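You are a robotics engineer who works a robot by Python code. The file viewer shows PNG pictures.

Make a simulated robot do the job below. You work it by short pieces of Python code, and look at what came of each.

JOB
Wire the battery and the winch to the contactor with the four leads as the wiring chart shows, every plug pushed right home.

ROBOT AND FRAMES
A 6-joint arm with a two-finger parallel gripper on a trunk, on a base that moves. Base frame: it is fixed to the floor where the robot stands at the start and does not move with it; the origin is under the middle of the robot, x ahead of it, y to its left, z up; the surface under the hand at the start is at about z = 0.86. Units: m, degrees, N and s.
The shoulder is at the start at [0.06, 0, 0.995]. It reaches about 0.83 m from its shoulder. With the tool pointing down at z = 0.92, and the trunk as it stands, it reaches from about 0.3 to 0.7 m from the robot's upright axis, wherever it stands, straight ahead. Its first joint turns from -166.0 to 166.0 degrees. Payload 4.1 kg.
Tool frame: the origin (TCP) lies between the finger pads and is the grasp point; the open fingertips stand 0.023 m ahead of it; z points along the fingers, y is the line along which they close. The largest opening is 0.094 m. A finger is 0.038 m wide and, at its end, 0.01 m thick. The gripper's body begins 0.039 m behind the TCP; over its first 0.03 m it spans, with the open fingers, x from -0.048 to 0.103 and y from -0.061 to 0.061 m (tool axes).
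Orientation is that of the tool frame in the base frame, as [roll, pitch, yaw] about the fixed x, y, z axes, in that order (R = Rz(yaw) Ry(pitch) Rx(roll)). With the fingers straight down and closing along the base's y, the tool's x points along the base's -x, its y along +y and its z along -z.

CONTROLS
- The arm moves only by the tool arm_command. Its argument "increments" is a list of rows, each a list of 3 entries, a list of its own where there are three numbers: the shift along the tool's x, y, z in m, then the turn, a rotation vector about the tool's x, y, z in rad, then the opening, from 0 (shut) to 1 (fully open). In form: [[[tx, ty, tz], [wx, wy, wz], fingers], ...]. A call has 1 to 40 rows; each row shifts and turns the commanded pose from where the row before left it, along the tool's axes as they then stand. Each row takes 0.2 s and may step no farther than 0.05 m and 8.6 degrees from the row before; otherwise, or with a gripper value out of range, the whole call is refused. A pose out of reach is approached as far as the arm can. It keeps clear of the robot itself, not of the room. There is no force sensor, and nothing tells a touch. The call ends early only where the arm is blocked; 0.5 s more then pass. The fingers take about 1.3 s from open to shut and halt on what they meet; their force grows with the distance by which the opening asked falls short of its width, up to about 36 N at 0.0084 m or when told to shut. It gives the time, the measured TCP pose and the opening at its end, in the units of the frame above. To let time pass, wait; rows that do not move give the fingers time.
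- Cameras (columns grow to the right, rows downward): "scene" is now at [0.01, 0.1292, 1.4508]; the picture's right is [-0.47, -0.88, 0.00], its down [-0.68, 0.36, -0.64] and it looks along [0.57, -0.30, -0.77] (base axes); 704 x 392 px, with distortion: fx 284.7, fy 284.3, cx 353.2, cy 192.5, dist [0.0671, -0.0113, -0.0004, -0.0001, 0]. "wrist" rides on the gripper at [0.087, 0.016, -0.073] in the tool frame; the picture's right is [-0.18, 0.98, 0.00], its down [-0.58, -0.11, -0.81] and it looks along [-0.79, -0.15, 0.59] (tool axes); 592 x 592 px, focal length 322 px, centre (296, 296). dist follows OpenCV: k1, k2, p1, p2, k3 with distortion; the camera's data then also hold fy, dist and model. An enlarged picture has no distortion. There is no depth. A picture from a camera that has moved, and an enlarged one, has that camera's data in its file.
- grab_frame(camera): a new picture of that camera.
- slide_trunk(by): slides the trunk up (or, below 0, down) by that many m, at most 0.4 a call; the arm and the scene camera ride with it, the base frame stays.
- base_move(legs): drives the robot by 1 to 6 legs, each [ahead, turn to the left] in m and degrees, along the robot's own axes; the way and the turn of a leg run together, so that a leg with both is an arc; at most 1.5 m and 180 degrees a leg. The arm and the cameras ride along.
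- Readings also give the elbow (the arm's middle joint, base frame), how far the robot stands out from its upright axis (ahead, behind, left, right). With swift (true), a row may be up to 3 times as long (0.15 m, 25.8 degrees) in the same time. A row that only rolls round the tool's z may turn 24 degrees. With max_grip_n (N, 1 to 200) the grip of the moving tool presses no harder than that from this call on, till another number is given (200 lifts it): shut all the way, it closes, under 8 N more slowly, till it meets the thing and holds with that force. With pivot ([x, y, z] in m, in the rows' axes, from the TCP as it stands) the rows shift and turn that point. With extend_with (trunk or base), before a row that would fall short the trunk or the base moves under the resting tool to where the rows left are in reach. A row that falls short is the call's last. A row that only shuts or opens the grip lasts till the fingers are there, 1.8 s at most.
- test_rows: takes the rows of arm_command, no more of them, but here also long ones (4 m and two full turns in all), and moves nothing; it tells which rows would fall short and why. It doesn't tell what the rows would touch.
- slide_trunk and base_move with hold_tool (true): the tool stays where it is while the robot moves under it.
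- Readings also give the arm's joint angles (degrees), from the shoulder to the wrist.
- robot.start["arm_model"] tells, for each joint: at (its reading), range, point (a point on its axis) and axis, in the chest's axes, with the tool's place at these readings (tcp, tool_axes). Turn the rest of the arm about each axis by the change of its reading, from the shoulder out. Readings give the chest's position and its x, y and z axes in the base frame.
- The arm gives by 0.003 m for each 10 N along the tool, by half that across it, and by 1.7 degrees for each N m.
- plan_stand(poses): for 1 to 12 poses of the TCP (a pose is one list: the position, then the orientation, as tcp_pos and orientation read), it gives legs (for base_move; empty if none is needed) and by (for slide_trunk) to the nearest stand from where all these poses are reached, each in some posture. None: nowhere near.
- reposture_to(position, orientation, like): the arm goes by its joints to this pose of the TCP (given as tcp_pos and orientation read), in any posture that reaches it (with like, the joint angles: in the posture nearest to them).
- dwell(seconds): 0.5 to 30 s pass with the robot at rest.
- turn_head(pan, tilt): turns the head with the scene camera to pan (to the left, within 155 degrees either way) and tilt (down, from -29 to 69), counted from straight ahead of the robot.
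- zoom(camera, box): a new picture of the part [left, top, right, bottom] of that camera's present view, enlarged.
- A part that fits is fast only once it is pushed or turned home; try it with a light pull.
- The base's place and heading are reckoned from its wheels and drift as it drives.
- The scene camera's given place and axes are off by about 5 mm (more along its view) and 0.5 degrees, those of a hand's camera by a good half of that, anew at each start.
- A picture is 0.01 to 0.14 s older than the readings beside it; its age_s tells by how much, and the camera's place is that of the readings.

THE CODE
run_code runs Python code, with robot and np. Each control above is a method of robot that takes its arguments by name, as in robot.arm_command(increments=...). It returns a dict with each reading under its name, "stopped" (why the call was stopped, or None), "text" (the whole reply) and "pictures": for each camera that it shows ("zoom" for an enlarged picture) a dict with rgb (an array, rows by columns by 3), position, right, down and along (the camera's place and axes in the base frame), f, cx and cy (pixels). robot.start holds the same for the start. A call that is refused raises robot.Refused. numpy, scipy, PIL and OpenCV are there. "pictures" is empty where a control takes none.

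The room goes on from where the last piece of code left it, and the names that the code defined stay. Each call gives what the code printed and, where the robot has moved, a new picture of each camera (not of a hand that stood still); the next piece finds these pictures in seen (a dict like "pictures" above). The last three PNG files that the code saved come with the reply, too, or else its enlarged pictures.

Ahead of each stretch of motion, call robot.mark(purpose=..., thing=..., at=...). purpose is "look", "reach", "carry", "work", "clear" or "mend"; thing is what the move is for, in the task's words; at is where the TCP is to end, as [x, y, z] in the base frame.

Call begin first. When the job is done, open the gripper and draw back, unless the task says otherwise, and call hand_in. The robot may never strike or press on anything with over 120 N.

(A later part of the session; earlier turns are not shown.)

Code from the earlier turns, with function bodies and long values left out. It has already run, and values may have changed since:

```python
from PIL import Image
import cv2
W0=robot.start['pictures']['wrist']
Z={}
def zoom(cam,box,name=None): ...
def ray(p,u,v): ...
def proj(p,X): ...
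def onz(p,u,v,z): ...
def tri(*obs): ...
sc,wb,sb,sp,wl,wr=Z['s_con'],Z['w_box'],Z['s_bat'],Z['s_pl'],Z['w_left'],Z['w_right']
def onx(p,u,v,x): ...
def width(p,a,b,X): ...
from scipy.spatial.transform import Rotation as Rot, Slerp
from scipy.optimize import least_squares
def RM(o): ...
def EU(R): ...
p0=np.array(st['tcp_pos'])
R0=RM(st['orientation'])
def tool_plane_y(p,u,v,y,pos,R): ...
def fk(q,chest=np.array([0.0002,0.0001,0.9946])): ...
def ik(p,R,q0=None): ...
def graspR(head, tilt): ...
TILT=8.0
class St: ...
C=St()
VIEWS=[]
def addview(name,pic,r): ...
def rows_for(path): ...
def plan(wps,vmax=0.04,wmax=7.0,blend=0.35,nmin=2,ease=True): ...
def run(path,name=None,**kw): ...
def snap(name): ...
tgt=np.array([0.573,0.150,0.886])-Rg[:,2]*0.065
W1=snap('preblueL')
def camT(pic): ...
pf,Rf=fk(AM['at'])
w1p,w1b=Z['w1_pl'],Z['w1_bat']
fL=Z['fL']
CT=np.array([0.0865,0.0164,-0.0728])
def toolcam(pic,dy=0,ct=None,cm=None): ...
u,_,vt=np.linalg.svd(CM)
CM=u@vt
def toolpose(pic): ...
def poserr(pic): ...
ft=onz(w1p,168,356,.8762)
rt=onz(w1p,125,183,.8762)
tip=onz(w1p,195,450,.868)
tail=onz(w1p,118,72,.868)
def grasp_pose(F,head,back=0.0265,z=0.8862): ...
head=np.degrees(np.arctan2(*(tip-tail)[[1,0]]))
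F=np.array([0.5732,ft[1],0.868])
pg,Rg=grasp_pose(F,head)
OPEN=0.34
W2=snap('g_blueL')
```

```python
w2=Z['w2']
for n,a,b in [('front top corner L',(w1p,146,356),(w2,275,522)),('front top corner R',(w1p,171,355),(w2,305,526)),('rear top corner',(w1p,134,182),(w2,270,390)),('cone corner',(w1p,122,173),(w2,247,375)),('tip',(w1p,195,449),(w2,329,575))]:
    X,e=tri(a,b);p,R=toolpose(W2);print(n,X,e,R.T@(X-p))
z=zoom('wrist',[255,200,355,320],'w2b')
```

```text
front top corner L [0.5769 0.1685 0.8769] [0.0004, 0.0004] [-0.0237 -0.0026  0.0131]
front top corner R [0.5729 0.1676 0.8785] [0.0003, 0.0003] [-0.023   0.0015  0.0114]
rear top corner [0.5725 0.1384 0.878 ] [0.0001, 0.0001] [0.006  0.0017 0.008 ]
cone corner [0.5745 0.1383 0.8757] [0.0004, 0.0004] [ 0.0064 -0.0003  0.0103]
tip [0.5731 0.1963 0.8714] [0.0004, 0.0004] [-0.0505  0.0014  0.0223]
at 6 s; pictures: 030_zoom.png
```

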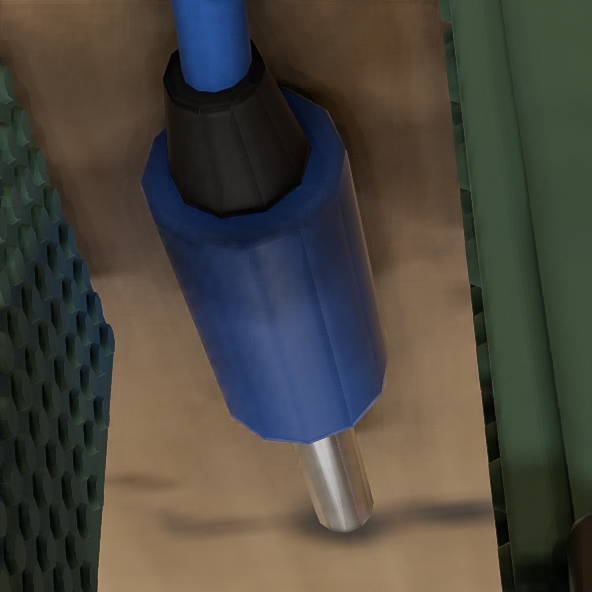

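```python
pg2=C.p+np.array([-0.0008,-0.0018,0])
r=run([(pg2,C.R,0.25),(pg2,C.R,0.0)],'close')
W3=snap('c_blueL');print(poserr(W3))
z=zoom('wrist',[255,200,355,320],'w3b')
```

```text
close rows 2 t 6.4 tcp [0.573, 0.1414, 0.8867] err mm [ 0.7 -0.2  0.5] deg [-0.2   0.2   0.09] w 0.0144 stopped None
(array([ 0.94, -0.76, -0.11]), array([-0.25,  0.18, -0.05]))
at 6 s; pictures: scene, wrist, 033_zoom.png
```

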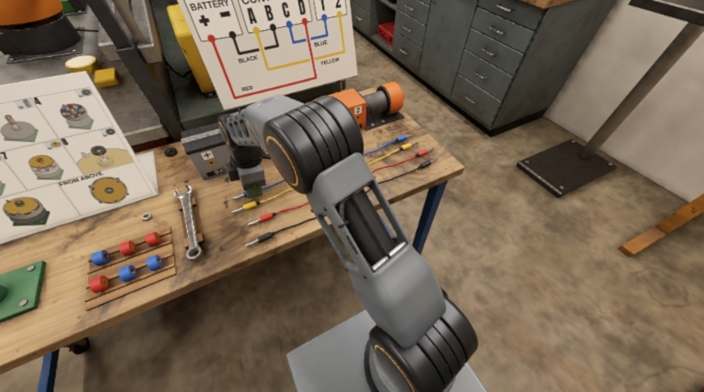

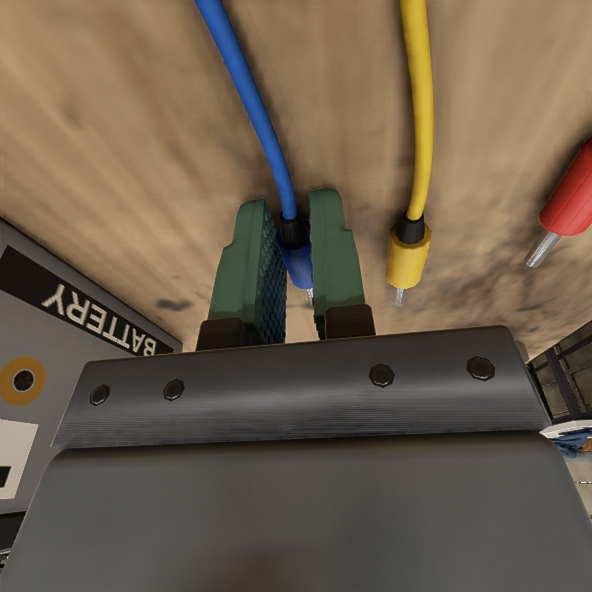

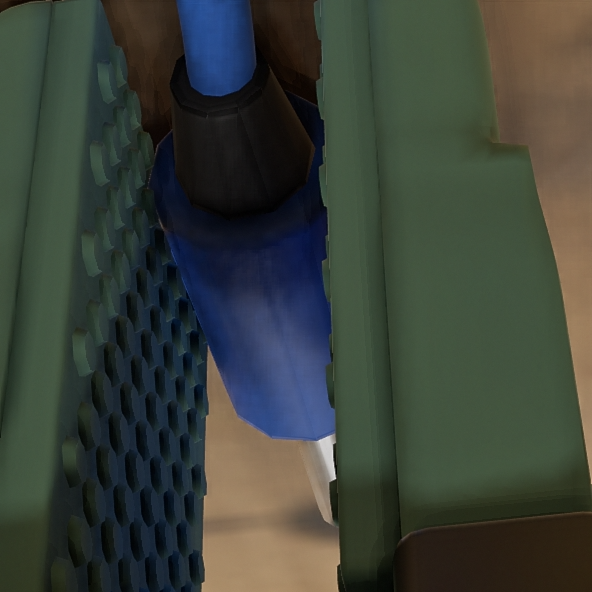

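```python
p,R=toolpose(W3)
Fw=np.array([p[0]-0.0001,0.168,0.870]);print('F tool',R.T@(Fw-p),'axis',R.T@np.array([0,1,0]))
V1=np.array([0.572,0.06,0.94])
robot.mark(purpose='carry',thing='blue plug to contactor socket C',at=[0.655,-0.032,0.929])
r=run(plan([(C.p+np.array([0,-0.008,0.035]),graspR(84,TILT),0),(V1,graspR(18,TILT),0)],vmax=0.03),'V1')
W4=snap('V1');print(poserr(W4))
z=zoom('wrist',[255,200,355,320],'w4b')
```

```text
F tool [-0.0247  0.0002  0.0196] axis [-0.9908  0.0053  0.1349]
V1 rows 13 t 9.5 tcp [0.5723, 0.0613, 0.9407] err mm [0.3 1.3 0.7] deg [0.16 0.16 0.03] w 0.0144 stopped None
(array([-2.02, -0.31, -0.23]), array([ 0.17,  0.19, -0.06]))
at 9 s; pictures: scene, wrist, 037_zoom.png
```

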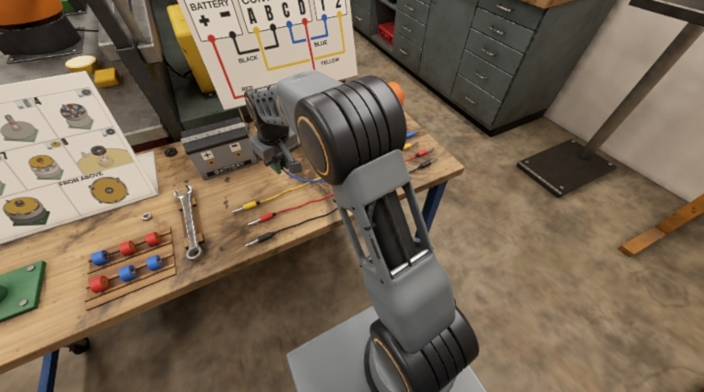

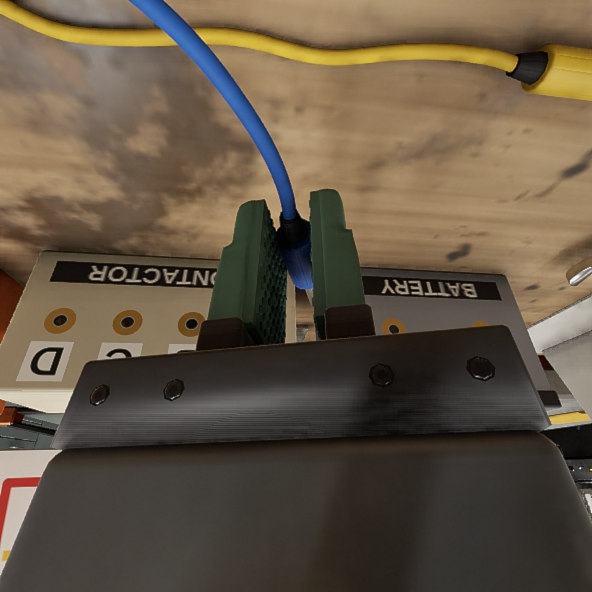

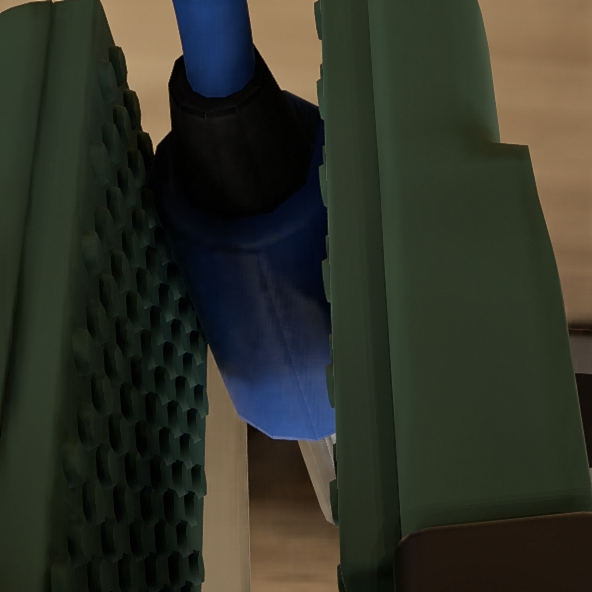

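```python
pj,Rj=fk(C.last['joint angles']);print('fk err',(pj-C.p)*1000,C.last['chest position'],C.last['joint angles'])
z=zoom('wrist',[25,245,215,385],'w4_con')
z=zoom('wrist',[355,250,525,350],'w4_bat')
z=zoom('scene',[235,115,335,195],'s4')
```

```text
fk err [-0.0027  0.4858  1.4914] [0.0001, 0.0002, 0.9946] [-6.1, 28.5, 0.0, 91.1, 2.3, 52.7, -13.2]
at 9 s; pictures: 039_zoom.png, 040_zoom.png, 041_zoom.png
```

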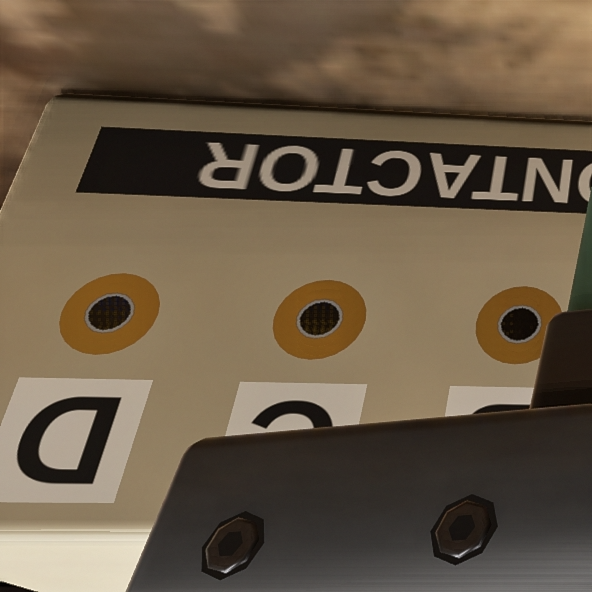

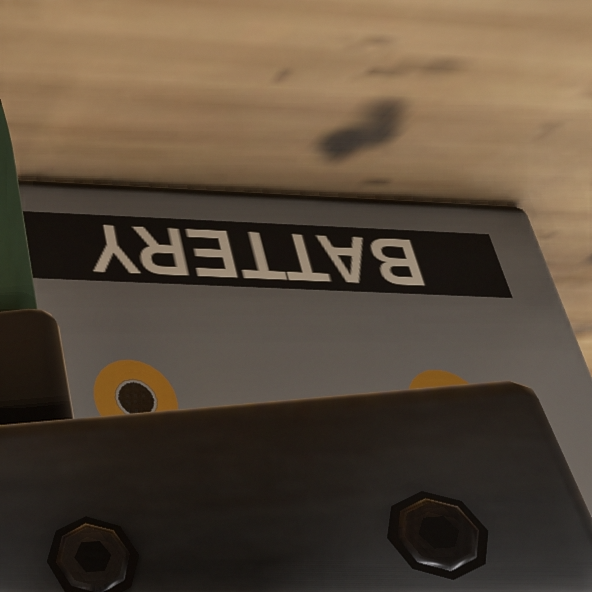

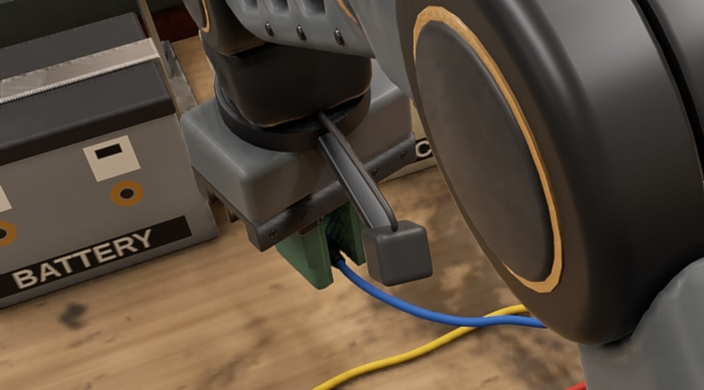

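```python
from scipy import ndimage as ndi
def projN(p,X):
    d=np.asarray(X)-p['position'];z=d@p['along']
    return np.stack([p['cx']+p['f']*(d@p['right'])/z,p['cy']+p.get('fy',p['f'])*(d@p['down'])/z],-1)
PXO=0.5  # pixel centre convention: array index = coordinate - 0.5
def sample(p,X):
    uv=projN(p,X)-PXO
    return np.stack([ndi.map_coordinates(p['rgb'][...,c].astype(float),[uv[...,1],uv[...,0]],order=1,mode='constant',cval=np.nan) for c in range(3)],-1)
def ringfit(p,X,r0=0.0092,win=0.0025,it=3):
    X=np.array(X,float)
    th=np.linspace(0,2*np.pi,120,endpoint=False);dirs=np.c_[np.zeros_like(th),np.cos(th),np.sin(th)]
    for k in range(it):
        rr=np.arange(r0-win,r0+win,0.00005)
        S=sample(p,X+dirs[:,None,:]*rr[None,:,None])
        g=np.linalg.norm(ndi.gaussian_filter1d(np.nan_to_num(S),4,axis=1,order=1,mode='nearest'),axis=2)
        ok=~np.isnan(S).any((1,2));j=g.argmax(1);ok&=(j>2)&(j<len(rr)-3)
        pts=dirs[:,1:]*rr[j][:,None];pts=pts[ok]
        if len(pts)<20: return None
        f=lambda a:(np.linalg.norm(pts-a[:2],axis=1)-a[2])*1000
        s=least_squares(f,[0,0,r0],loss='cauchy',f_scale=0.1 if k else 0.3,x_scale=0.001)
        X[1:]+=s.x[:2];r0=s.x[2];win=max(0.001,win*0.6);inl=(abs(f(s.x))<0.2).sum()
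    return projN(p,X),X,r0,inl
SK={'A':(.0493,),'B':(.0081,),'C':(-.0324,),'D':(-.073,),'1':(-.1735,),'2':(-.2244,),'+':(.2203,),'-':(.1489,)}
init=[('start',wb,{'A':(511,261),'B':(440,269.5),'C':(372,277.5),'D':(305.5,285.5),'1':(148,303.5),'2':(72,312)}),('start',fL,{'+':(498,295.5)}),
('W1',w1b,{'-':(180.5,360),'+':(367,508)}),('W2',W2,{'-':(19,383)}),('W3',W3,{'-':(23,380)}),('W4',Z['w4_con'],{'D':(110,313),'C':(320,319),'B':(520,324)}),('W4',Z['w4_bat'],{'-':(136,398)})]
OBS=[]
for vn,p,dd in init:
    for n,uv in dd.items():
        o=ringfit(p,onx(p,*uv,0.68));print(vn,n,uv,o[0].round(2),o[1],round(o[2]*1000,2),o[3]);OBS.append((vn,n,p,o[0]))
def rect(p,x,y0,y1,z0,z1,res=0.0002):
    Y,Zz=np.meshgrid(np.arange(y1,y0,-res),np.arange(z1,z0,-res))
    return np.nan_to_num(sample(p,np.stack([np.full_like(Y,x),Y,Zz],-1))).astype(np.uint8)
Image.fromarray(np.vstack([rect(p,.68,-.11,.07,.855,.96) for p in (wb,Z['w4_con'])])).save('r1.png')
```

```text
start A (511, 261) [509.75 261.57] [0.68   0.0482 0.9127] 8.89 83
start B (440, 269.5) [440.25 269.66] [0.68   0.008  0.9126] 8.94 111
start C (372, 277.5) [372.23 277.55] [ 0.68   -0.0323  0.9125] 8.95 107
start D (305.5, 285.5) [306.15 285.28] [ 0.68   -0.0725  0.9125] 8.94 105
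start 1 (148, 303.5) [147.93 303.81] [ 0.68   -0.1732  0.9125] 8.91 92
start 2 (72, 312) [ 72.56 312.46] [ 0.68   -0.2234  0.9123] 8.93 86
start + (498, 295.5) [498.32 295.29] [0.68   0.2198 0.9129] 8.94 114
W1 - (180.5, 360) [179.95 360.44] [0.68   0.148  0.9129] 9.13 120
W1 + (367, 508) [367.01 507.89] [0.68   0.2199 0.9127] 9.15 87
W2 - (19, 383) [ 19.81 382.79] [0.68   0.1471 0.9154] 9.02 88
W3 - (23, 380) [ 23.57 380.64] [0.68   0.1465 0.9135] 9.02 96
W4 D (110, 313) [110.14 313.16] [ 0.68   -0.0769  0.9113] 9.09 120
W4 C (320, 319) [320.02 318.97] [ 0.68   -0.0362  0.9114] 9.09 120
W4 B (520, 324) [519.83 324.51] [0.68   0.0046 0.9115] 9.09 100
W4 - (136, 398) [135.91 399.54] [0.68   0.1473 0.9118] 9.1 80
at 9 s; pictures: r1.png
```

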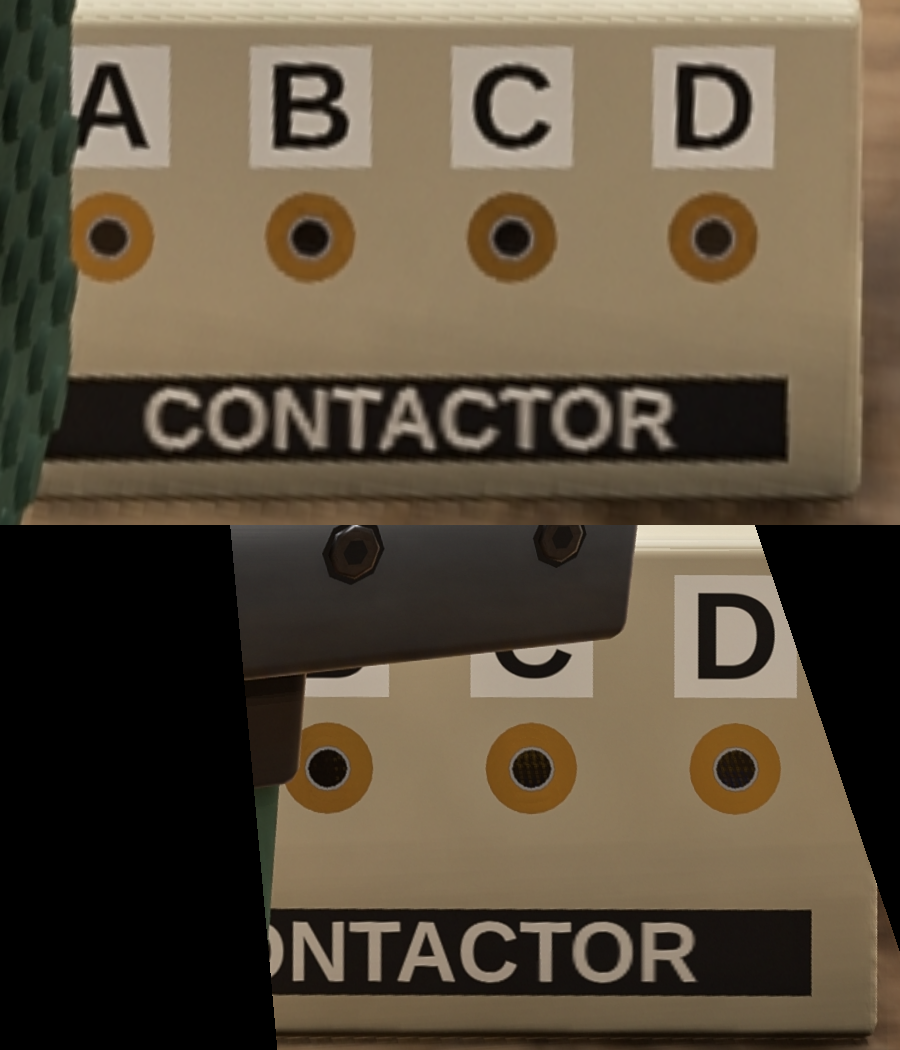

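```python
def cornerfit(p,uv,w=5):
    g=cv2.cvtColor(np.ascontiguousarray(p['rgb']),cv2.COLOR_RGB2GRAY).astype(np.float32)
    c=np.array([[[uv[0]-PXO,uv[1]-PXO]]],np.float32)
    cv2.cornerSubPix(g,c,(w,w),(-1,-1),(3,50,0.01));return c[0,0]+PXO
w4c,w4t=Z['w4_con'],Z['w4_bat']
man=[('start',wb,{'cl_b':(279,235.5),'cl_t':(280,253.5),'Db_r':(287.5,304.5),'Db_l':(327.5,301),'Dt_r':(289.5,338),'Cb_r':(355,296.5),'Cb_l':(396,293)}),
('W4',w4c,{'cl_b':(102,127),'cl_t':(76,192),'Db_r':(18,378),'Db_l':(153,380),'Cb_r':(240,382),'Cb_l':(367,384)}),
('W4',w4t,{'bl_lb':(489,235),'bl_lt':(512,298)}),
('start',fL,{'bl_lb':(516,216),'bl_lt':(533,242),'Pb_r':(483,322),'Pb_l':(556,316)}),
('W1',w1b,{'bl_rb':(151,114),'bl_rt':(123,168),'Mb_r':(107,382),'Mb_l':(204,449),'Mt_r':(57,498),'Mt_l':(170,553),'Pb_r':(333,536)}),
('W2',W2,{'bl_rb':(4,245),'Mb_l':(31,427),'Mt_l':(9,504)}),('W3',W3,{'bl_rb':(8,245),'Mb_l':(35,425),'Mt_l':(13,501)})]
for vn,p,dd in man:
    for n,uv in dd.items():
        c=cornerfit(p,uv,3 if p['f']<800 or vn=='start' and p is wb else 5);print(vn,n,uv,c.round(1),onx(p,*c,.68));OBS.append((vn,n,p,c))
```

```text
start cl_b (279, 235.5) [279.2 235.4] [ 0.68   -0.0874  0.8678]
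start cl_t (280, 253.5) [280.4 254.2] [ 0.68   -0.0874  0.8844]
start Db_r (287.5, 304.5) [287.9 305.2] [ 0.68   -0.0845  0.9264]
start Db_l (327.5, 301) [327.5 300.9] [ 0.68   -0.0605  0.9266]
start Dt_r (289.5, 338) [289.2 337.6] [ 0.68   -0.0848  0.9507]
start Cb_r (355, 296.5) [354.4 298.2] [ 0.68   -0.0445  0.9269]
start Cb_l (396, 293) [395.3 293.1] [ 0.68   -0.0203  0.9265]
W4 cl_b (102, 127) [101.8 126.9] [ 0.68   -0.0921  0.8659]
W4 cl_t (76, 192) [ 75.6 192.2] [ 0.68   -0.0922  0.8831]
W4 Db_r (18, 378) [ 19.2 377.3] [ 0.68   -0.0892  0.9255]
W4 Db_l (153, 380) [153.2 380.1] [ 0.68   -0.0647  0.9256]
W4 Cb_r (240, 382) [240.2 381.7] [ 0.68   -0.0485  0.9256]
W4 Cb_l (367, 384) [367.3 384.2] [ 0.68   -0.024   0.9256]
W4 bl_lb (489, 235) [488.6 234.2] [0.68   0.2443 0.8666]
W4 bl_lt (512, 298) [512.7 297.8] [0.68   0.2443 0.8838]
start bl_lb (516, 216) [514.  215.7] [0.68   0.2452 0.8681]
start bl_lt (533, 242) [532.2 241.6] [0.68   0.2451 0.8849]
start Pb_r (483, 322) [482.1 323.2] [0.68   0.2076 0.9269]
start Pb_l (556, 316) [556. 316.] [0.68   0.2353 0.9275]
W1 bl_rb (151, 114) [151.1 113.3] [0.68   0.1225 0.8673]
W1 bl_rt (123, 168) [123.5 168.3] [0.68   0.1225 0.8846]
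W1 Mb_r (107, 382) [106.8 381.7] [0.68   0.1358 0.9272]
W1 Mb_l (204, 449) [204.6 448.6] [0.68   0.1605 0.9272]
W1 Mt_r (57, 498) [ 56.9 499.1] [0.68   0.1358 0.9518]
W1 Mt_l (170, 553) [169.7 554. ] [0.68   0.1604 0.9518]
W1 Pb_r (333, 536) [333.2 535.6] [0.68   0.2077 0.927 ]
W2 bl_rb (4, 245) [  3.6 244.3] [0.68   0.1219 0.8702]
W2 Mb_l (31, 427) [ 31. 427.] [0.68   0.1575 0.9296]
W2 Mt_l (9, 504) [  9.8 503.1] [0.68   0.1593 0.954 ]
W3 bl_rb (8, 245) [  7.7 244.8] [0.68   0.1213 0.8682]
W3 Mb_l (35, 425) [ 35. 425.] [0.68   0.1573 0.928 ]
W3 Mt_l (13, 501) [ 14.1 498. ] [0.68   0.1588 0.9521]
at 9 s; pictures: none, as the robot has not moved
```

```python
# landmarks: name -> (box, dy, dz) about the box's middle at socket height
def LM(n,g):
    s={'A':('c',.06),'B':('c',.02),'C':('c',-.02),'D':('c',-.06),'1':('w',.025),'2':('w',-.025),'+':('b',.035),'-':('b',-.035)}
    if n in s: return s[n][0],s[n][1],0.
    if n[:2]=='cl': return 'c',-g[0],g[2] if n[-1]=='b' else g[3]
    if n[:2]=='bl': return 'b',g[1]*(1 if n[3]=='l' else -1),g[2] if n[-1]=='b' else g[3]
    k={'P':'+','M':'-'}.get(n[0],n[0]);b,dy=s[k]
    return b,dy+(.012 if n[-1]=='l' else -.012),.014+(.024 if n[1]=='t' else 0)
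def boxpt(B,b,dy,dz):
    x,y,z,a=B[b];return np.array([x-np.sin(a)*dy,y+np.cos(a)*dy,z+dz])
VW={'start':dict(pic=W0,cmd=(pf,Rf),tcp=(p0,R0))}
VW['W1']=dict(pic=W1,cmd=(tgt,graspR(90,TILT)),tcp=(VIEWS[1]['p'],VIEWS[1]['R']))
VW['W2']=dict(pic=W2,cmd=(pg,Rg),tcp=(VIEWS[2]['p'],VIEWS[2]['R']))
VW['W3']=dict(pic=W3,cmd=(pg2,Rg),tcp=(VIEWS[3]['p'],VIEWS[3]['R']))
VW['W4']=dict(pic=W4,cmd=(V1,graspR(18,TILT)),tcp=(VIEWS[4]['p'],VIEWS[4]['R']))
print([v['name'] for v in VIEWS])
FING=[('step',1,('fL',327,170),.0939),('step',1,('fL1',275,184),.0422),('step',-1,('fR',205,208),.0939),('step',-1,('fR1',221,202),.0422),
('tip',1,('fL',160,48),.0939),('tip',1,('fL1',140,47),.0422),('tip',-1,('fR',340,55),.0939),('tip',-1,('fR1',344,39),.0422)]
FREE=[('f1','W1',w1p,(146,356)),('f1','W2',w2,(275,522)),('f2','W1',w1p,(171,355)),('f2','W2',w2,(305,526)),('r1','W1',w1p,(134,182)),('r1','W2',w2,(270,390)),('k1','W1',w1p,(122,173)),('k1','W2',w2,(247,375))]
def mk(pic,c,M): return dict(position=c,right=M[:,0],down=M[:,1],along=M[:,2],f=pic['f'],cx=pic['cx'],cy=pic['cy'],rgb=pic['rgb'])
def BA(verbose=True):
    names=list(VW);fn=sorted({f[0] for f in FREE})
    def unpack(x):
        ct=CT+x[:3];cm=Rot.from_rotvec(x[3:6]).as_matrix()@CM
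        B={b:x[6+4*i:10+4*i] for i,b in enumerate('cwb')};g=x[18:22];fg={'step':x[22:25],'tip':x[25:28]}
        V={n:(VW[n]['cmd'][0]+x[28+6*i:31+6*i],Rot.from_rotvec(x[31+6*i:34+6*i]).as_matrix()@VW[n]['cmd'][1]) for i,n in enumerate(names)}
        k=28+6*len(names);Fp={n:x[k+3*i:k+3*i+3] for i,n in enumerate(fn)}
        return ct,cm,B,g,fg,V,Fp
    rv=lambda A,B_:Rot.from_matrix(A@B_.T).as_rotvec()
    def res(x):
        ct,cm,B,g,fg,V,Fp=unpack(x);r=[x[:3]/.002,x[3:6]/.005]
        for n in names:
            p,R=V[n];v=VW[n];pc,Rc=toolpose(v['pic'])
            r+=[(p-v['cmd'][0])/.001,rv(R,v['cmd'][1])/.004,(p-v['tcp'][0])/.0007,rv(R,v['tcp'][1])/.0015,(p-pc)/.001,rv(R,Rc)/.0015]
        for vn,n,pic,uv in OBS:
            p,R=V[vn];s=max(.35,pic['f']/321.5*.15)*(1 if len(n)==1 else 2)
            r.append((projN(mk(pic,p+R@ct,R@cm),boxpt(B,*LM(n,g)))-uv)/s)
        for n,vn,pic,uv in FREE:
            p,R=V[vn];r.append((projN(mk(pic,p+R@ct,R@cm),Fp[n])-uv)/1.5)
        for n,s,a,w in FING:
            X=fg[n]*[1,s,1]+[0,s*w/2,0];r.append((projN(mk(Z[a[0]],ct,cm),X)-a[1:])/2)
        r+=[[(fg['step'][0]-.019)/.0007,(fg['tip'][2]-.0225)/.0007],[B[b][3]/.01 for b in 'cwb'],[(B['c'][2]-B[b][2])/.0003 for b in 'wb'],[(B['c'][0]-B[b][0])/.002 for b in 'wb']]
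        return np.concatenate(r)
    x0=np.r_[np.zeros(6),.677,-.013,.913,0,.677,-.197,.913,0,.677,.183,.913,0,.075,.06,-.0445,-.028,.019,.013,0,.019,.004,.022,np.zeros(6*len(names)),np.tile([.573,.15,.877],len(fn))]
    s=least_squares(res,x0,loss='soft_l1',f_scale=1.5,x_scale=.001)
    ct,cm,B,g,fg,V,Fp=unpack(s.x)
    if verbose:
        print('cost',s.cost,len(s.fun),'mount',s.x[:3]*1000,np.degrees(s.x[3:6]));print(B,g,fg)
        for n in names: print(n,'true-cmd',((V[n][0]-VW[n]['cmd'][0])*1000).round(2),np.degrees(rv(V[n][1],VW[n]['cmd'][1])).round(2),'tcp-true',((VW[n]['tcp'][0]-V[n][0])*1000).round(2),'cam-true',((toolpose(VW[n]['pic'])[0]-V[n][0])*1000).round(2))
        print(Fp)
    return ct,cm,B,g,V,Fp
OBS=[o for o in OBS if (o[0],o[1]) not in [('start','Pb_l'),('W2','Mb_l'),('W3','Mb_l'),('W2','Mt_l'),('W3','Mt_l')]]
ct,cm,B,gg,V,Fp=BA()
for n in 'ABCD12+-': print(n,boxpt(B,*LM(n,gg)))
```

```text
['start', 'preblueL', 'g_blueL', 'c_blueL', 'V1']
cost 21.527169357803388 221 mount [ 0.3186 -0.1463  0.6972] [ 0.1091 -0.0025  0.2526]
{'c': array([ 0.6775, -0.0151,  0.9137, -0.0038]), 'w': array([ 0.6771, -0.2002,  0.9137, -0.0025]), 'b': array([ 0.6777,  0.1798,  0.914 , -0.0031])} [ 0.075   0.0599 -0.0444 -0.0277] {'step': array([0.0193, 0.0128, 0.0006]), 'tip': array([0.0191, 0.0041, 0.0224])}
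start true-cmd [ 0.02 -0.17 -0.04] [-0.04 -0.   -0.  ] tcp-true [-0.02 -0.43 -0.06] cam-true [-0.02  0.17  0.04]
W1 true-cmd [0.99 0.17 0.15] [-0.18  0.15 -0.2 ] tcp-true [-0.19  0.97  0.58] cam-true [0.15 0.07 0.54]
W2 true-cmd [ 0.49  0.08 -0.9 ] [-0.21  0.23  0.07] tcp-true [-0.37  0.12 -0.5 ] cam-true [ 0.71 -0.21  1.4 ]
W3 true-cmd [0.24 0.01 0.29] [-0.22  0.17  0.03] tcp-true [ 0.48 -0.21  0.21] cam-true [ 0.7  -0.76 -0.41]
W4 true-cmd [-0.37  0.43  0.87] [0.12 0.15 0.01] tcp-true [ 0.67  0.87 -0.17] cam-true [-1.65 -0.74 -1.1 ]
{'f1': array([0.5775, 0.1698, 0.874 ]), 'f2': array([0.5734, 0.1689, 0.8756]), 'k1': array([0.575 , 0.1392, 0.8727]), 'r1': array([0.5728, 0.1393, 0.8751])}
A [0.6777 0.0449 0.9137]
B [0.6776 0.0049 0.9137]
C [ 0.6774 -0.0351  0.9137]
D [ 0.6773 -0.0751  0.9137]
1 [ 0.6772 -0.1752  0.9137]
2 [ 0.677  -0.2252  0.9137]
+ [0.6778 0.2148 0.914 ]
- [0.6776 0.1448 0.914 ]
at 9 s; pictures: none, as the robot has not moved
```

```python
def show(pic,box,fn,scale=3,gamma=0.6,pts=None,lines=None):
    im=(255*(pic['rgb']/255.)**gamma).astype(np.uint8)[box[1]:box[3],box[0]:box[2]]
    im=np.ascontiguousarray(cv2.resize(im,None,fx=scale,fy=scale,interpolation=cv2.INTER_CUBIC))
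    T=lambda q:tuple(int(round(a*16)) for a in ((np.array(q)-box[:2])*scale-.5))
    for q in (pts if pts is not None else []): cv2.circle(im,T(q),32,(255,0,255),-1,cv2.LINE_AA,4)
    for L in (lines or []):
        for a,b in zip(L[:-1],L[1:]): cv2.line(im,T(a),T(b),(0,255,0),1,cv2.LINE_AA,4)
    if fn: Image.fromarray(im).save(fn)
    return im
show(Z['w2b'],[120,30,400,290],'a.png',3)
show(Z['w2b'],[200,320,420,550],'b.png',3)
show(w1p,[60,50,240,470],'c.png',2)
```

```text
at 9 s; pictures: a.png, b.png, c.png
```

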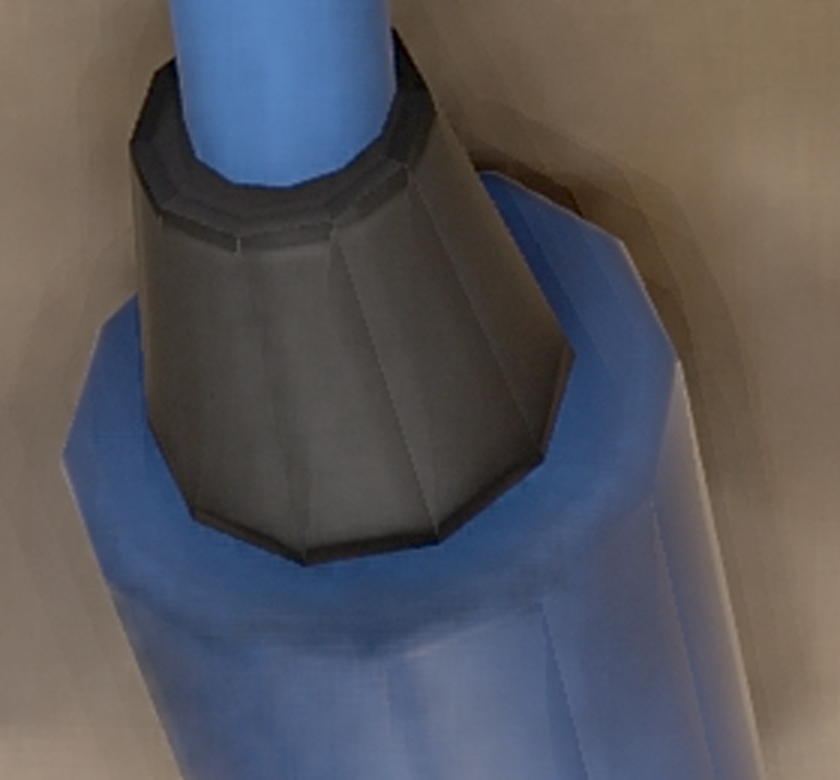

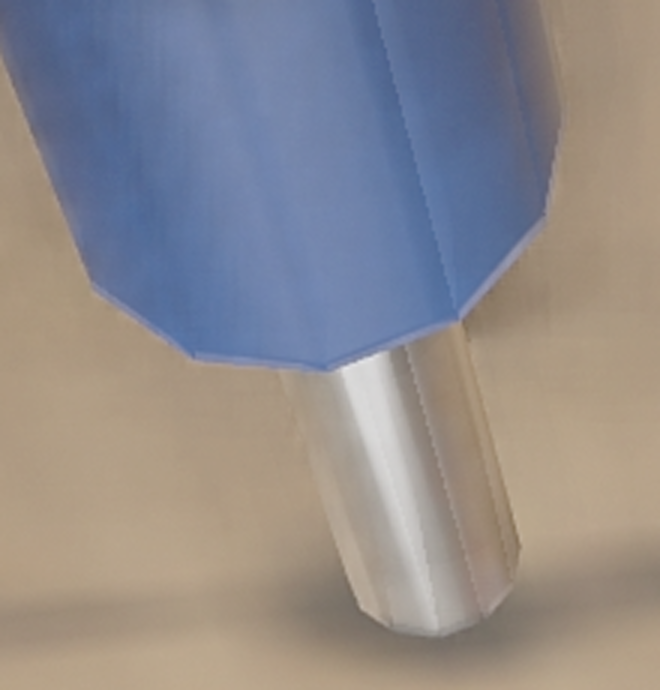

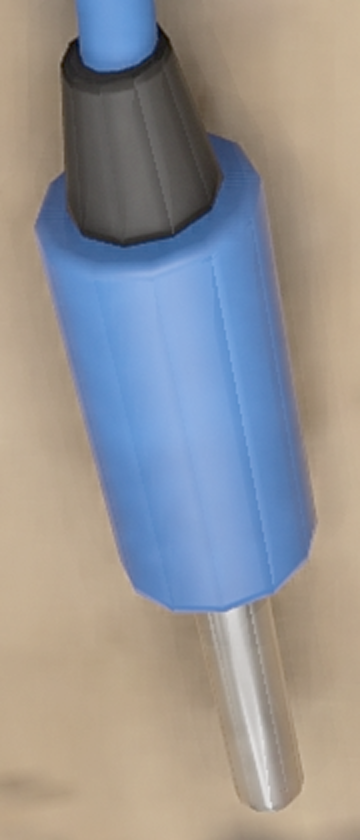

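```python
def vcam(vn,pic): p,R=V[vn];return mk(pic,p+R@ct,R@cm)
A_=lambda x,y:(120+x/3,30+y/3);B_=lambda x,y:(200+x/3,320+y/3);C_=lambda x,y:(60+x/2,50+y/2)
o2=[('r',-3,A_(62,455)),('r',-4,A_(102,325)),('r',-2,A_(108,588)),('r',3,A_(680,358)),('r',4,A_(622,240)),('r',5,A_(493,170)),('r',2,A_(655,503)),('r',1,A_(545,605)),
('f',-2,B_(92,290)),('f',-1,B_(192,359)),('f',0,B_(328,372)),('f',1,B_(459,322)),('f',2,B_(546,216))]
o1=[('r',-3,C_(34,222)),('r',-4,C_(51,181)),('r',3,C_(261,177)),('r',4,C_(238,143)),('r',1,C_(212,257)),('f',-2,C_(133,594)),('f',-1,C_(171,611)),('f',0,C_(221,611)),('f',1,C_(272,595)),('f',2,C_(306,563))]
def plugpts(x,obs,r=.008):
    R=Rot.from_euler('ZYX',x[3:6]).as_matrix()  # x along pin, z up, y left
    return np.array([x[:3]+R@np.array([0 if t=='f' else -x[6],r*np.sin(np.radians(30*k)),r*np.cos(np.radians(30*k))]) for t,k,_ in obs])
for vn,pic,ob in [('W2',Z['w2b'],o2),('W1',w1p,o1)]:
    cam=vcam(vn,pic)
    for fixpitch in (0,1):
        f=lambda x:np.r_[(projN(cam,plugpts(x,ob))-np.array([o[2] for o in ob])).ravel(),x[4]*1e4*fixpitch]
        s=least_squares(f,[.573,.169,.868,np.pi/2,0,0,.03],x_scale=.001,loss='soft_l1');print(vn,s.x[:3],np.degrees(s.x[3:6]),s.x[6],np.sqrt(np.mean(s.fun**2)))
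cam=vcam('W2',Z['w2b']);cam1=vcam('W1',w1p)
print(tri((cam,*B_(440,637)),(cam1,*C_(272,811))))
# bench height from marks on the wood
print('spotA',tri((vcam('start',fL),418,174),(vcam('W1',w1b),420,307),(vcam('W1',Z['fR1']),235,88),(vcam('W4',w4t),365,130)))
print('box foot',[onx(vcam('W4',w4c),*q,.6775) for q in [(100,98),(400,110)]],onx(vcam('W4',w4t),200,192,.6775))
```

```text
W2 [0.5741 0.1713 0.8661] [89.2877  1.5194 -2.028 ] 0.030473816600666816 1.4000086090937993
W2 [0.5739 0.1698 0.8671] [89.6247  0.0001 -1.9345] 0.029164947846379675 1.6252318941420536
W1 [0.5741 0.1724 0.8639] [89.0158  2.1054 -1.4481] 0.030955897714705916 0.8251921253574475
W1 [0.5739 0.1713 0.8653] [89.2585  0.     -1.2338] 0.030089903271939746 0.9676634265820979
(array([0.5736, 0.1973, 0.8706]), [0.0002, 0.0002])
spotA (array([0.6628, 0.2028, 0.8522]), [0.001, 0.0014, 0.0006, 0.0014])
box foot [array([ 0.6775, -0.0929,  0.8614]), array([ 0.6775, -0.0287,  0.8605])] [0.6775 0.1695 0.862 ]
at 9 s; pictures: none, as the robot has not moved
```

```python
def ortho(p,z,x0,x1,y0,y1,res=0.0005):
    X,Y=np.meshgrid(np.arange(x0,x1,res),np.arange(y0,y1,res),indexing='ij')
    return sample(p,np.stack([X,Y,np.full_like(X,z)],-1)).mean(-1)
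def ncc(a,b):
    m=~(np.isnan(a)|np.isnan(b));a=np.nan_to_num(a,nan=np.nanmean(a));b=np.nan_to_num(b,nan=np.nanmean(b))
    hp=lambda i:ndi.gaussian_filter(i,1.5)-ndi.gaussian_filter(i,12)
    a,b=hp(a)[m],hp(b)[m];return (a@b)/np.sqrt((a@a)*(b@b))
for (va,pa),(vb,pb),reg in [(('start',wb),('W4',W4),(.6,.665,-.09,-.01)),(('W1',w1b),('W4',w4t),(.635,.67,.17,.225)),(('start',fL),('W4',w4t),(.62,.67,.19,.24)),(('start',W0),('W1',W1),(.485,.515,.16,.26))]:
    zs=np.arange(.852,.872,.0005);c=[ncc(ortho(vcam(va,pa),z,*reg),ortho(vcam(vb,pb),z,*reg)) for z in zs];print(va,vb,zs[np.argmax(c)],max(c))
```

```text
start W4 0.8584999999999993 0.9754914935132087
W1 W4 0.8584999999999993 0.548643502282825
start W4 0.8589999999999992 0.9814737284632931
start W1 0.8594999999999992 0.9105591551699467
at 9 s; pictures: none, as the robot has not moved
```

```python
ZT=0.859
for zz in (.869,.870): print('tip',onz(cam,*B_(440,637),zz),onz(cam1,*C_(272,811),zz))
p,R=V['W3'];Ft=R.T@(np.array([p[0],.170,.867])-p);at_=R.T@np.array([0,1.,0]);print(Ft,at_)
def tcam(pic): return toolcam(pic,0,ct,cm)
PIN=0.029
def plug_wire(F,a,pin=None):
    pin=pin or PIN
    a=a/np.linalg.norm(a);y=np.array([0,1.,0]);y=y-a*(a@y);y/=np.linalg.norm(y);u=np.cross(a,y)
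    th=np.radians(np.arange(0,361,30));c=lambda s,r:F+a*s+r*(np.outer(np.cos(th),u)+np.outer(np.sin(th),y))
    return [c(0,.008),c(-.03,.008),c(pin-.001,.003),c(pin,.002),np.array([F-y*.003,F-y*.003+a*(pin-.001)])]
Ft[1]=0;at_[1]=0
pic=Z['w4b'];show(pic,[120,60,400,560],'a.png',2,lines=[projN(tcam(pic),L) for L in plug_wire(Ft,at_)])
p,R=V['W2'];pic=Z['w2b'];show(pic,[120,60,400,560],'b.png',2,lines=[projN(tcam(pic),L) for L in plug_wire(R.T@(np.array([.5739,.170,.867])-p),R.T@np.array([0.006,1.,0]))])
```

```text
tip [0.5741 0.2005 0.869 ] [0.5737 0.1991 0.869 ]
tip [0.5739 0.1985 0.87  ] [0.5736 0.198  0.87  ]
[-0.0255  0.0001  0.0232] [-0.9908  0.004   0.1354]
at 9 s; pictures: a.png, b.png
```

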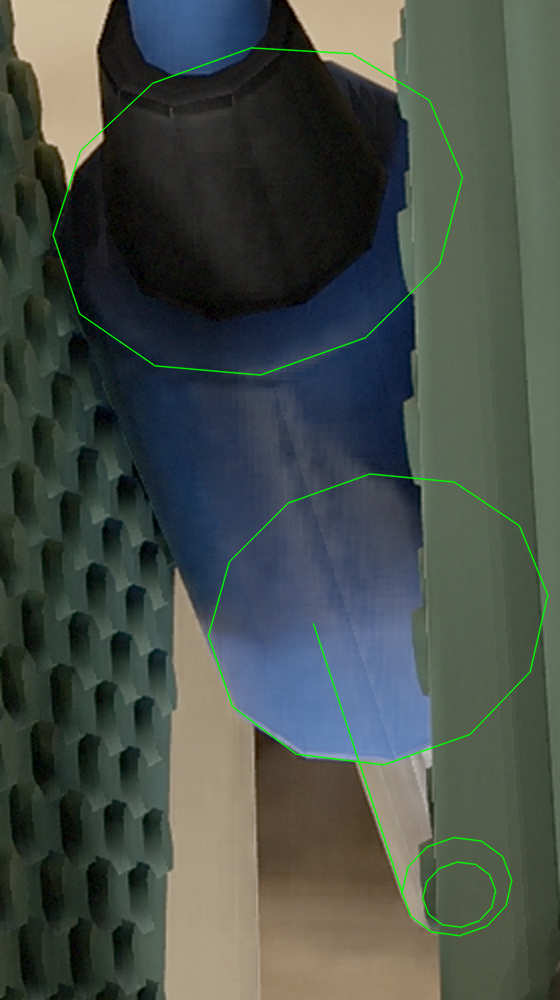

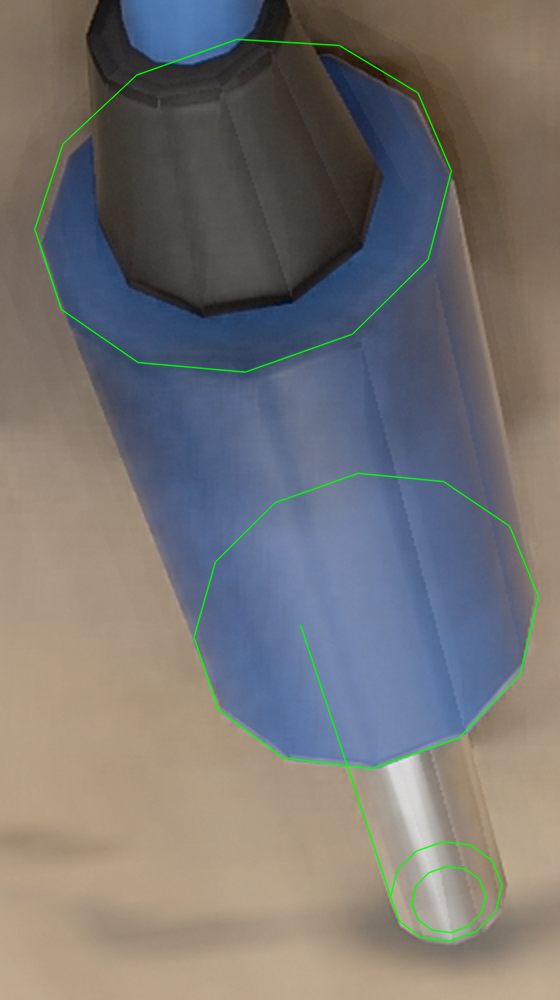

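```python
SOCK={n:boxpt(B,*LM(n,gg)) for n in 'ABCD12+-'}
AX=np.array([np.cos(-.003),np.sin(-.003),0])
class Held: pass
H=Held();H.F=Ft.copy();H.a=at_/np.linalg.norm(at_)
def ins_R():
    R=graspR(np.degrees(-.003),TILT);a=R@H.a;v=np.cross(a,AX)
    return Rot.from_rotvec(v/max(np.linalg.norm(v),1e-9)*np.arcsin(np.linalg.norm(v))).as_matrix()@R
def ins_p(sock,depth,R):
    return SOCK[sock]+AX*depth-R@(H.F+H.a*PIN)
def locate(zb=([0,215,215,400],[250,235,430,385],[400,190,592,370]),verbose=True,skip=''):
    """tool pose from the sockets seen by the wrist camera"""
    r=C.last;pt,Rt=np.array(r['tcp_pos']),RM(r['orientation'])
    pics=[zoom('wrist',list(b)) for b in zb];pc,Rc=toolpose(pics[0])
    p=(pt*2+pc+C.p)/4 if np.linalg.norm(pt-C.p)<.003 else (pt*2+pc)/3;R=Rot.from_matrix([Rt,Rc]).mean().as_matrix();pp,Rp=p.copy(),R.copy()
    for it in range(2):
        ob=[]
        for pic in pics:
            cam=mk(pic,p+R@ct,R@cm)
            for n,X in SOCK.items():
                uv=projN(cam,X)
                if n in skip or (X-cam['position'])@cam['along']<0 or uv.min()<10 or uv.max()>582: continue
                o=ringfit(cam,X,r0=.009,win=.002 if it==0 else .0012)
                if o is not None and o[3]>=50 and abs(o[2]-.009)<.0003: ob.append((n,pic,o[0],o[3],o[2]))
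        def f(x):
            P=pp+x[:3];RR=Rot.from_rotvec(x[3:]).as_matrix()@Rp
            return np.concatenate([x[:3]/.0007,x[3:]/.0012]+[(projN(mk(pic,P+RR@ct,RR@cm),SOCK[n])-uv)/(pic['f']/321.5*(.2 if k>90 else .35)) for n,pic,uv,k,_ in ob])
        s=least_squares(f,np.zeros(6),x_scale=.001,loss='soft_l1');p=pp+s.x[:3];R=Rot.from_rotvec(s.x[3:]).as_matrix()@Rp
    if verbose: print('seen',[(o[0],int(o[3]),round(o[4]*1000,2)) for o in ob],'res',s.fun[6:].round(1),'\n pose-cmd mm',((p-C.p)*1000).round(2),'deg',np.degrees(Rot.from_matrix(R@C.R.T).as_rotvec()).round(2))
    return p,R
def check(sock,p,R,fn='chk.png',box=(255,200,355,340)):
    pic=zoom('wrist',list(box));cam=mk(pic,p+R@ct,R@cm)
    th=np.radians(np.arange(0,361,10));cir=lambda r:SOCK[sock]+r*np.c_[0*th,np.cos(th),np.sin(th)]
    L=[projN(tcam(pic),w) for w in plug_wire(H.F,H.a)]+[projN(cam,cir(.009)),projN(cam,cir(.0035))]
    im=np.hstack([show(pic,[130,30,420,592],None,2),show(pic,[130,30,420,592],None,2,lines=L)]);Image.fromarray(im).save(fn)
    tip=p+R@(H.F+H.a*PIN);print('tip - socket mm',((tip-SOCK[sock])*1000).round(2),'axis',(R@H.a).round(4));return tip-SOCK[sock],pic
Ri=ins_R();pi_=ins_p('C',-.010,Ri);print(pi_)
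robot.mark(purpose='carry',thing='blue plug to contactor socket C',at=list(map(float,pi_)))
r=run(plan([(pi_+[-.018,.004,.001],Ri,0),(pi_,Ri,0)],vmax=0.025),'preC')
p,R=locate();e,_=check('C',p,R)
```

```text
[ 0.61   -0.0349  0.9332]
preC rows 7 t 11.3 tcp [0.6096, -0.0358, 0.9351] err mm [-0.4 -0.9  1.9] deg [-0.   -0.12  0.17] w 0.0144 stopped None
seen [('1', 120, np.float64(8.97)), ('2', 120, np.float64(8.95)), ('B', 120, np.float64(8.93)), ('C', 59, np.float64(8.75)), ('A', 120, np.float64(8.93))] res [-0.2  0.2  0.2  0.2 -0.1 -0.1  1.1 -0.2 -0.2 -0.1] 
 pose-cmd mm [-0.26 -0.44  0.98] deg [-0.03 -0.1   0.19]
tip - socket mm [-10.23  -0.23   1.07] axis [1.     0.0003 0.0017]
at 11 s; pictures: scene, wrist, chk.png
```

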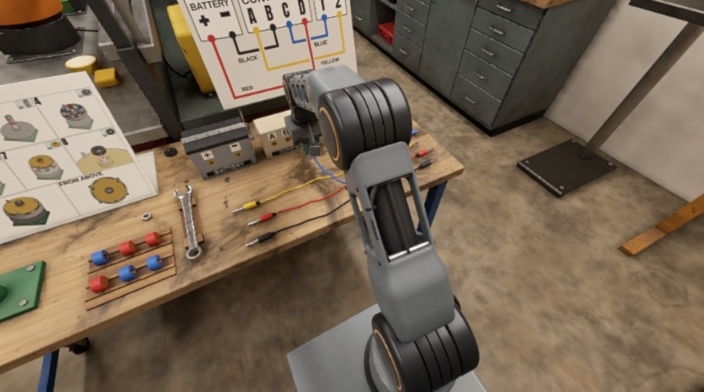

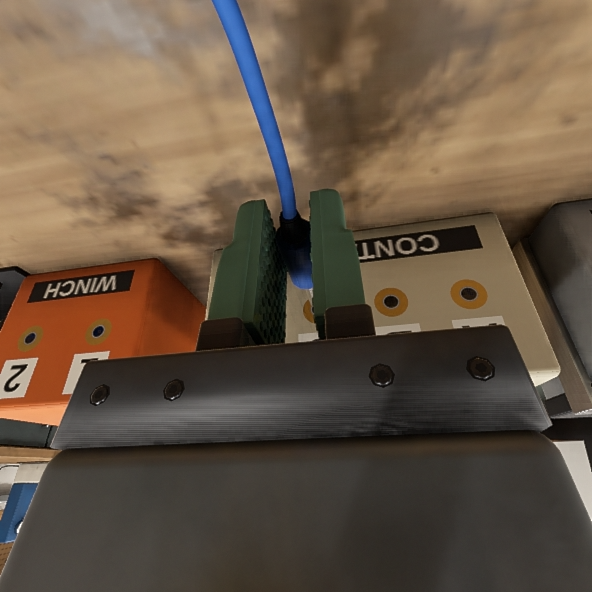

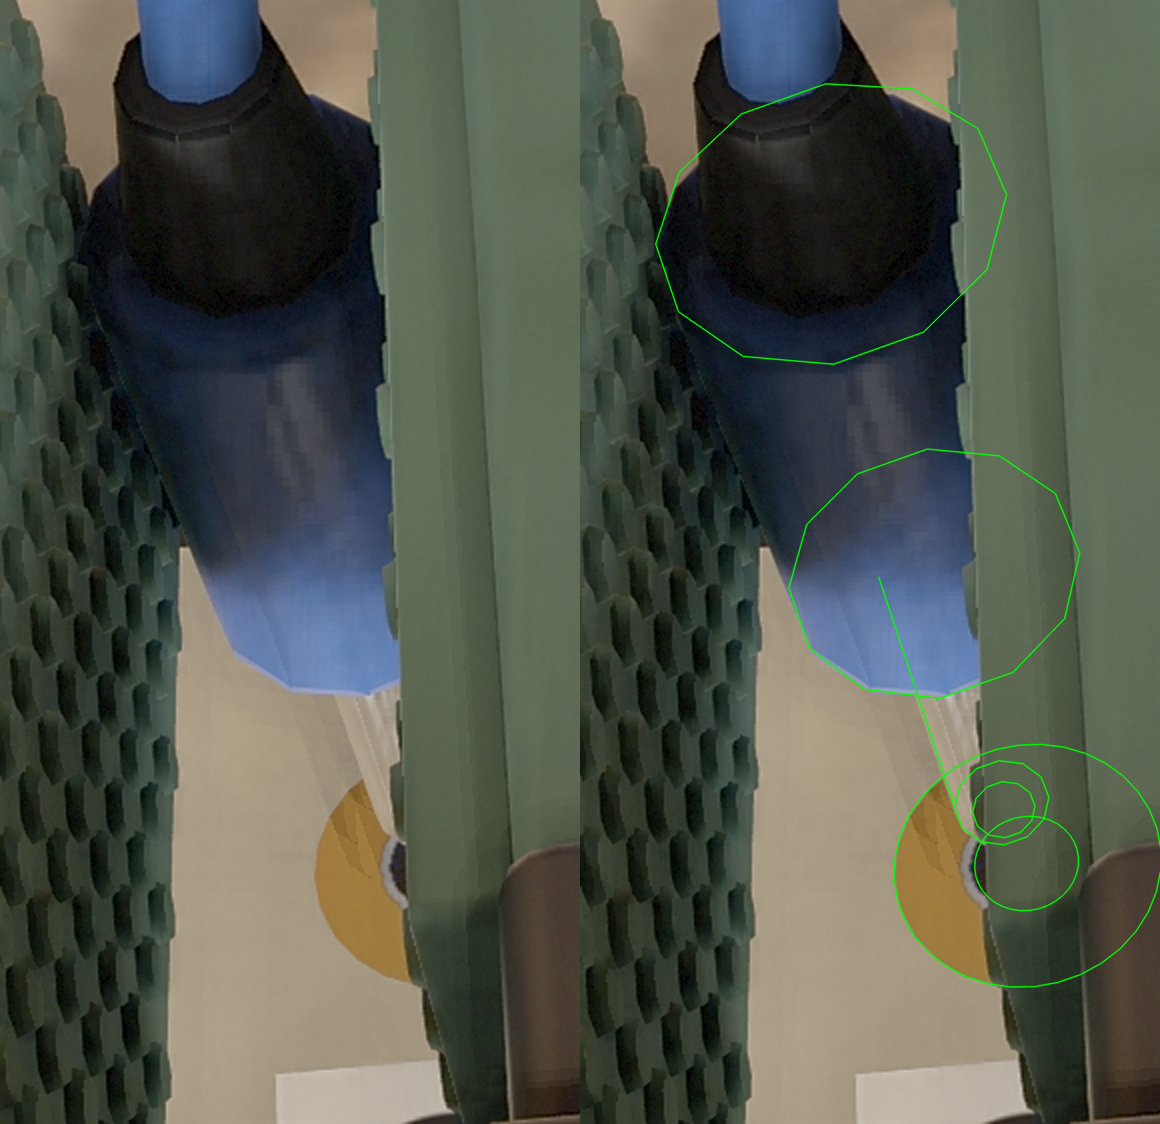

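```python
off=np.array([0,-e[1],-e[2]])*0.9
robot.mark(purpose='work',thing='push blue plug into socket C',at=list(map(float,ins_p('C',PIN,Ri))))
path=[(ins_p('C',d,Ri)+off,Ri,0) for d in (-.007,-.003,0,.003,.006,.008)]
r=run(path,'startC')
p,R=locate();e,_=check('C',p,R)
```

```text
startC rows 6 t 12.8 tcp [0.6264, -0.0344, 0.9334] err mm [-1.6  0.3  1.1] deg [-0.1  -0.22 -0.04] w 0.0144 stopped None
seen [('1', 120, np.float64(8.96)), ('B', 120, np.float64(8.92)), ('C', 56, np.float64(8.76)), ('A', 120, np.float64(8.92))] res [-0.1  0.3 -0.1  0.   1.  -0.5 -0.3 -0. ] 
 pose-cmd mm [0.06 0.07 0.77] deg [-0.1  -0.14 -0.05]
tip - socket mm [ 8.11  0.17 -0.05] axis [ 1.     -0.0039  0.0025]
at 13 s; pictures: scene, wrist, chk.png
```

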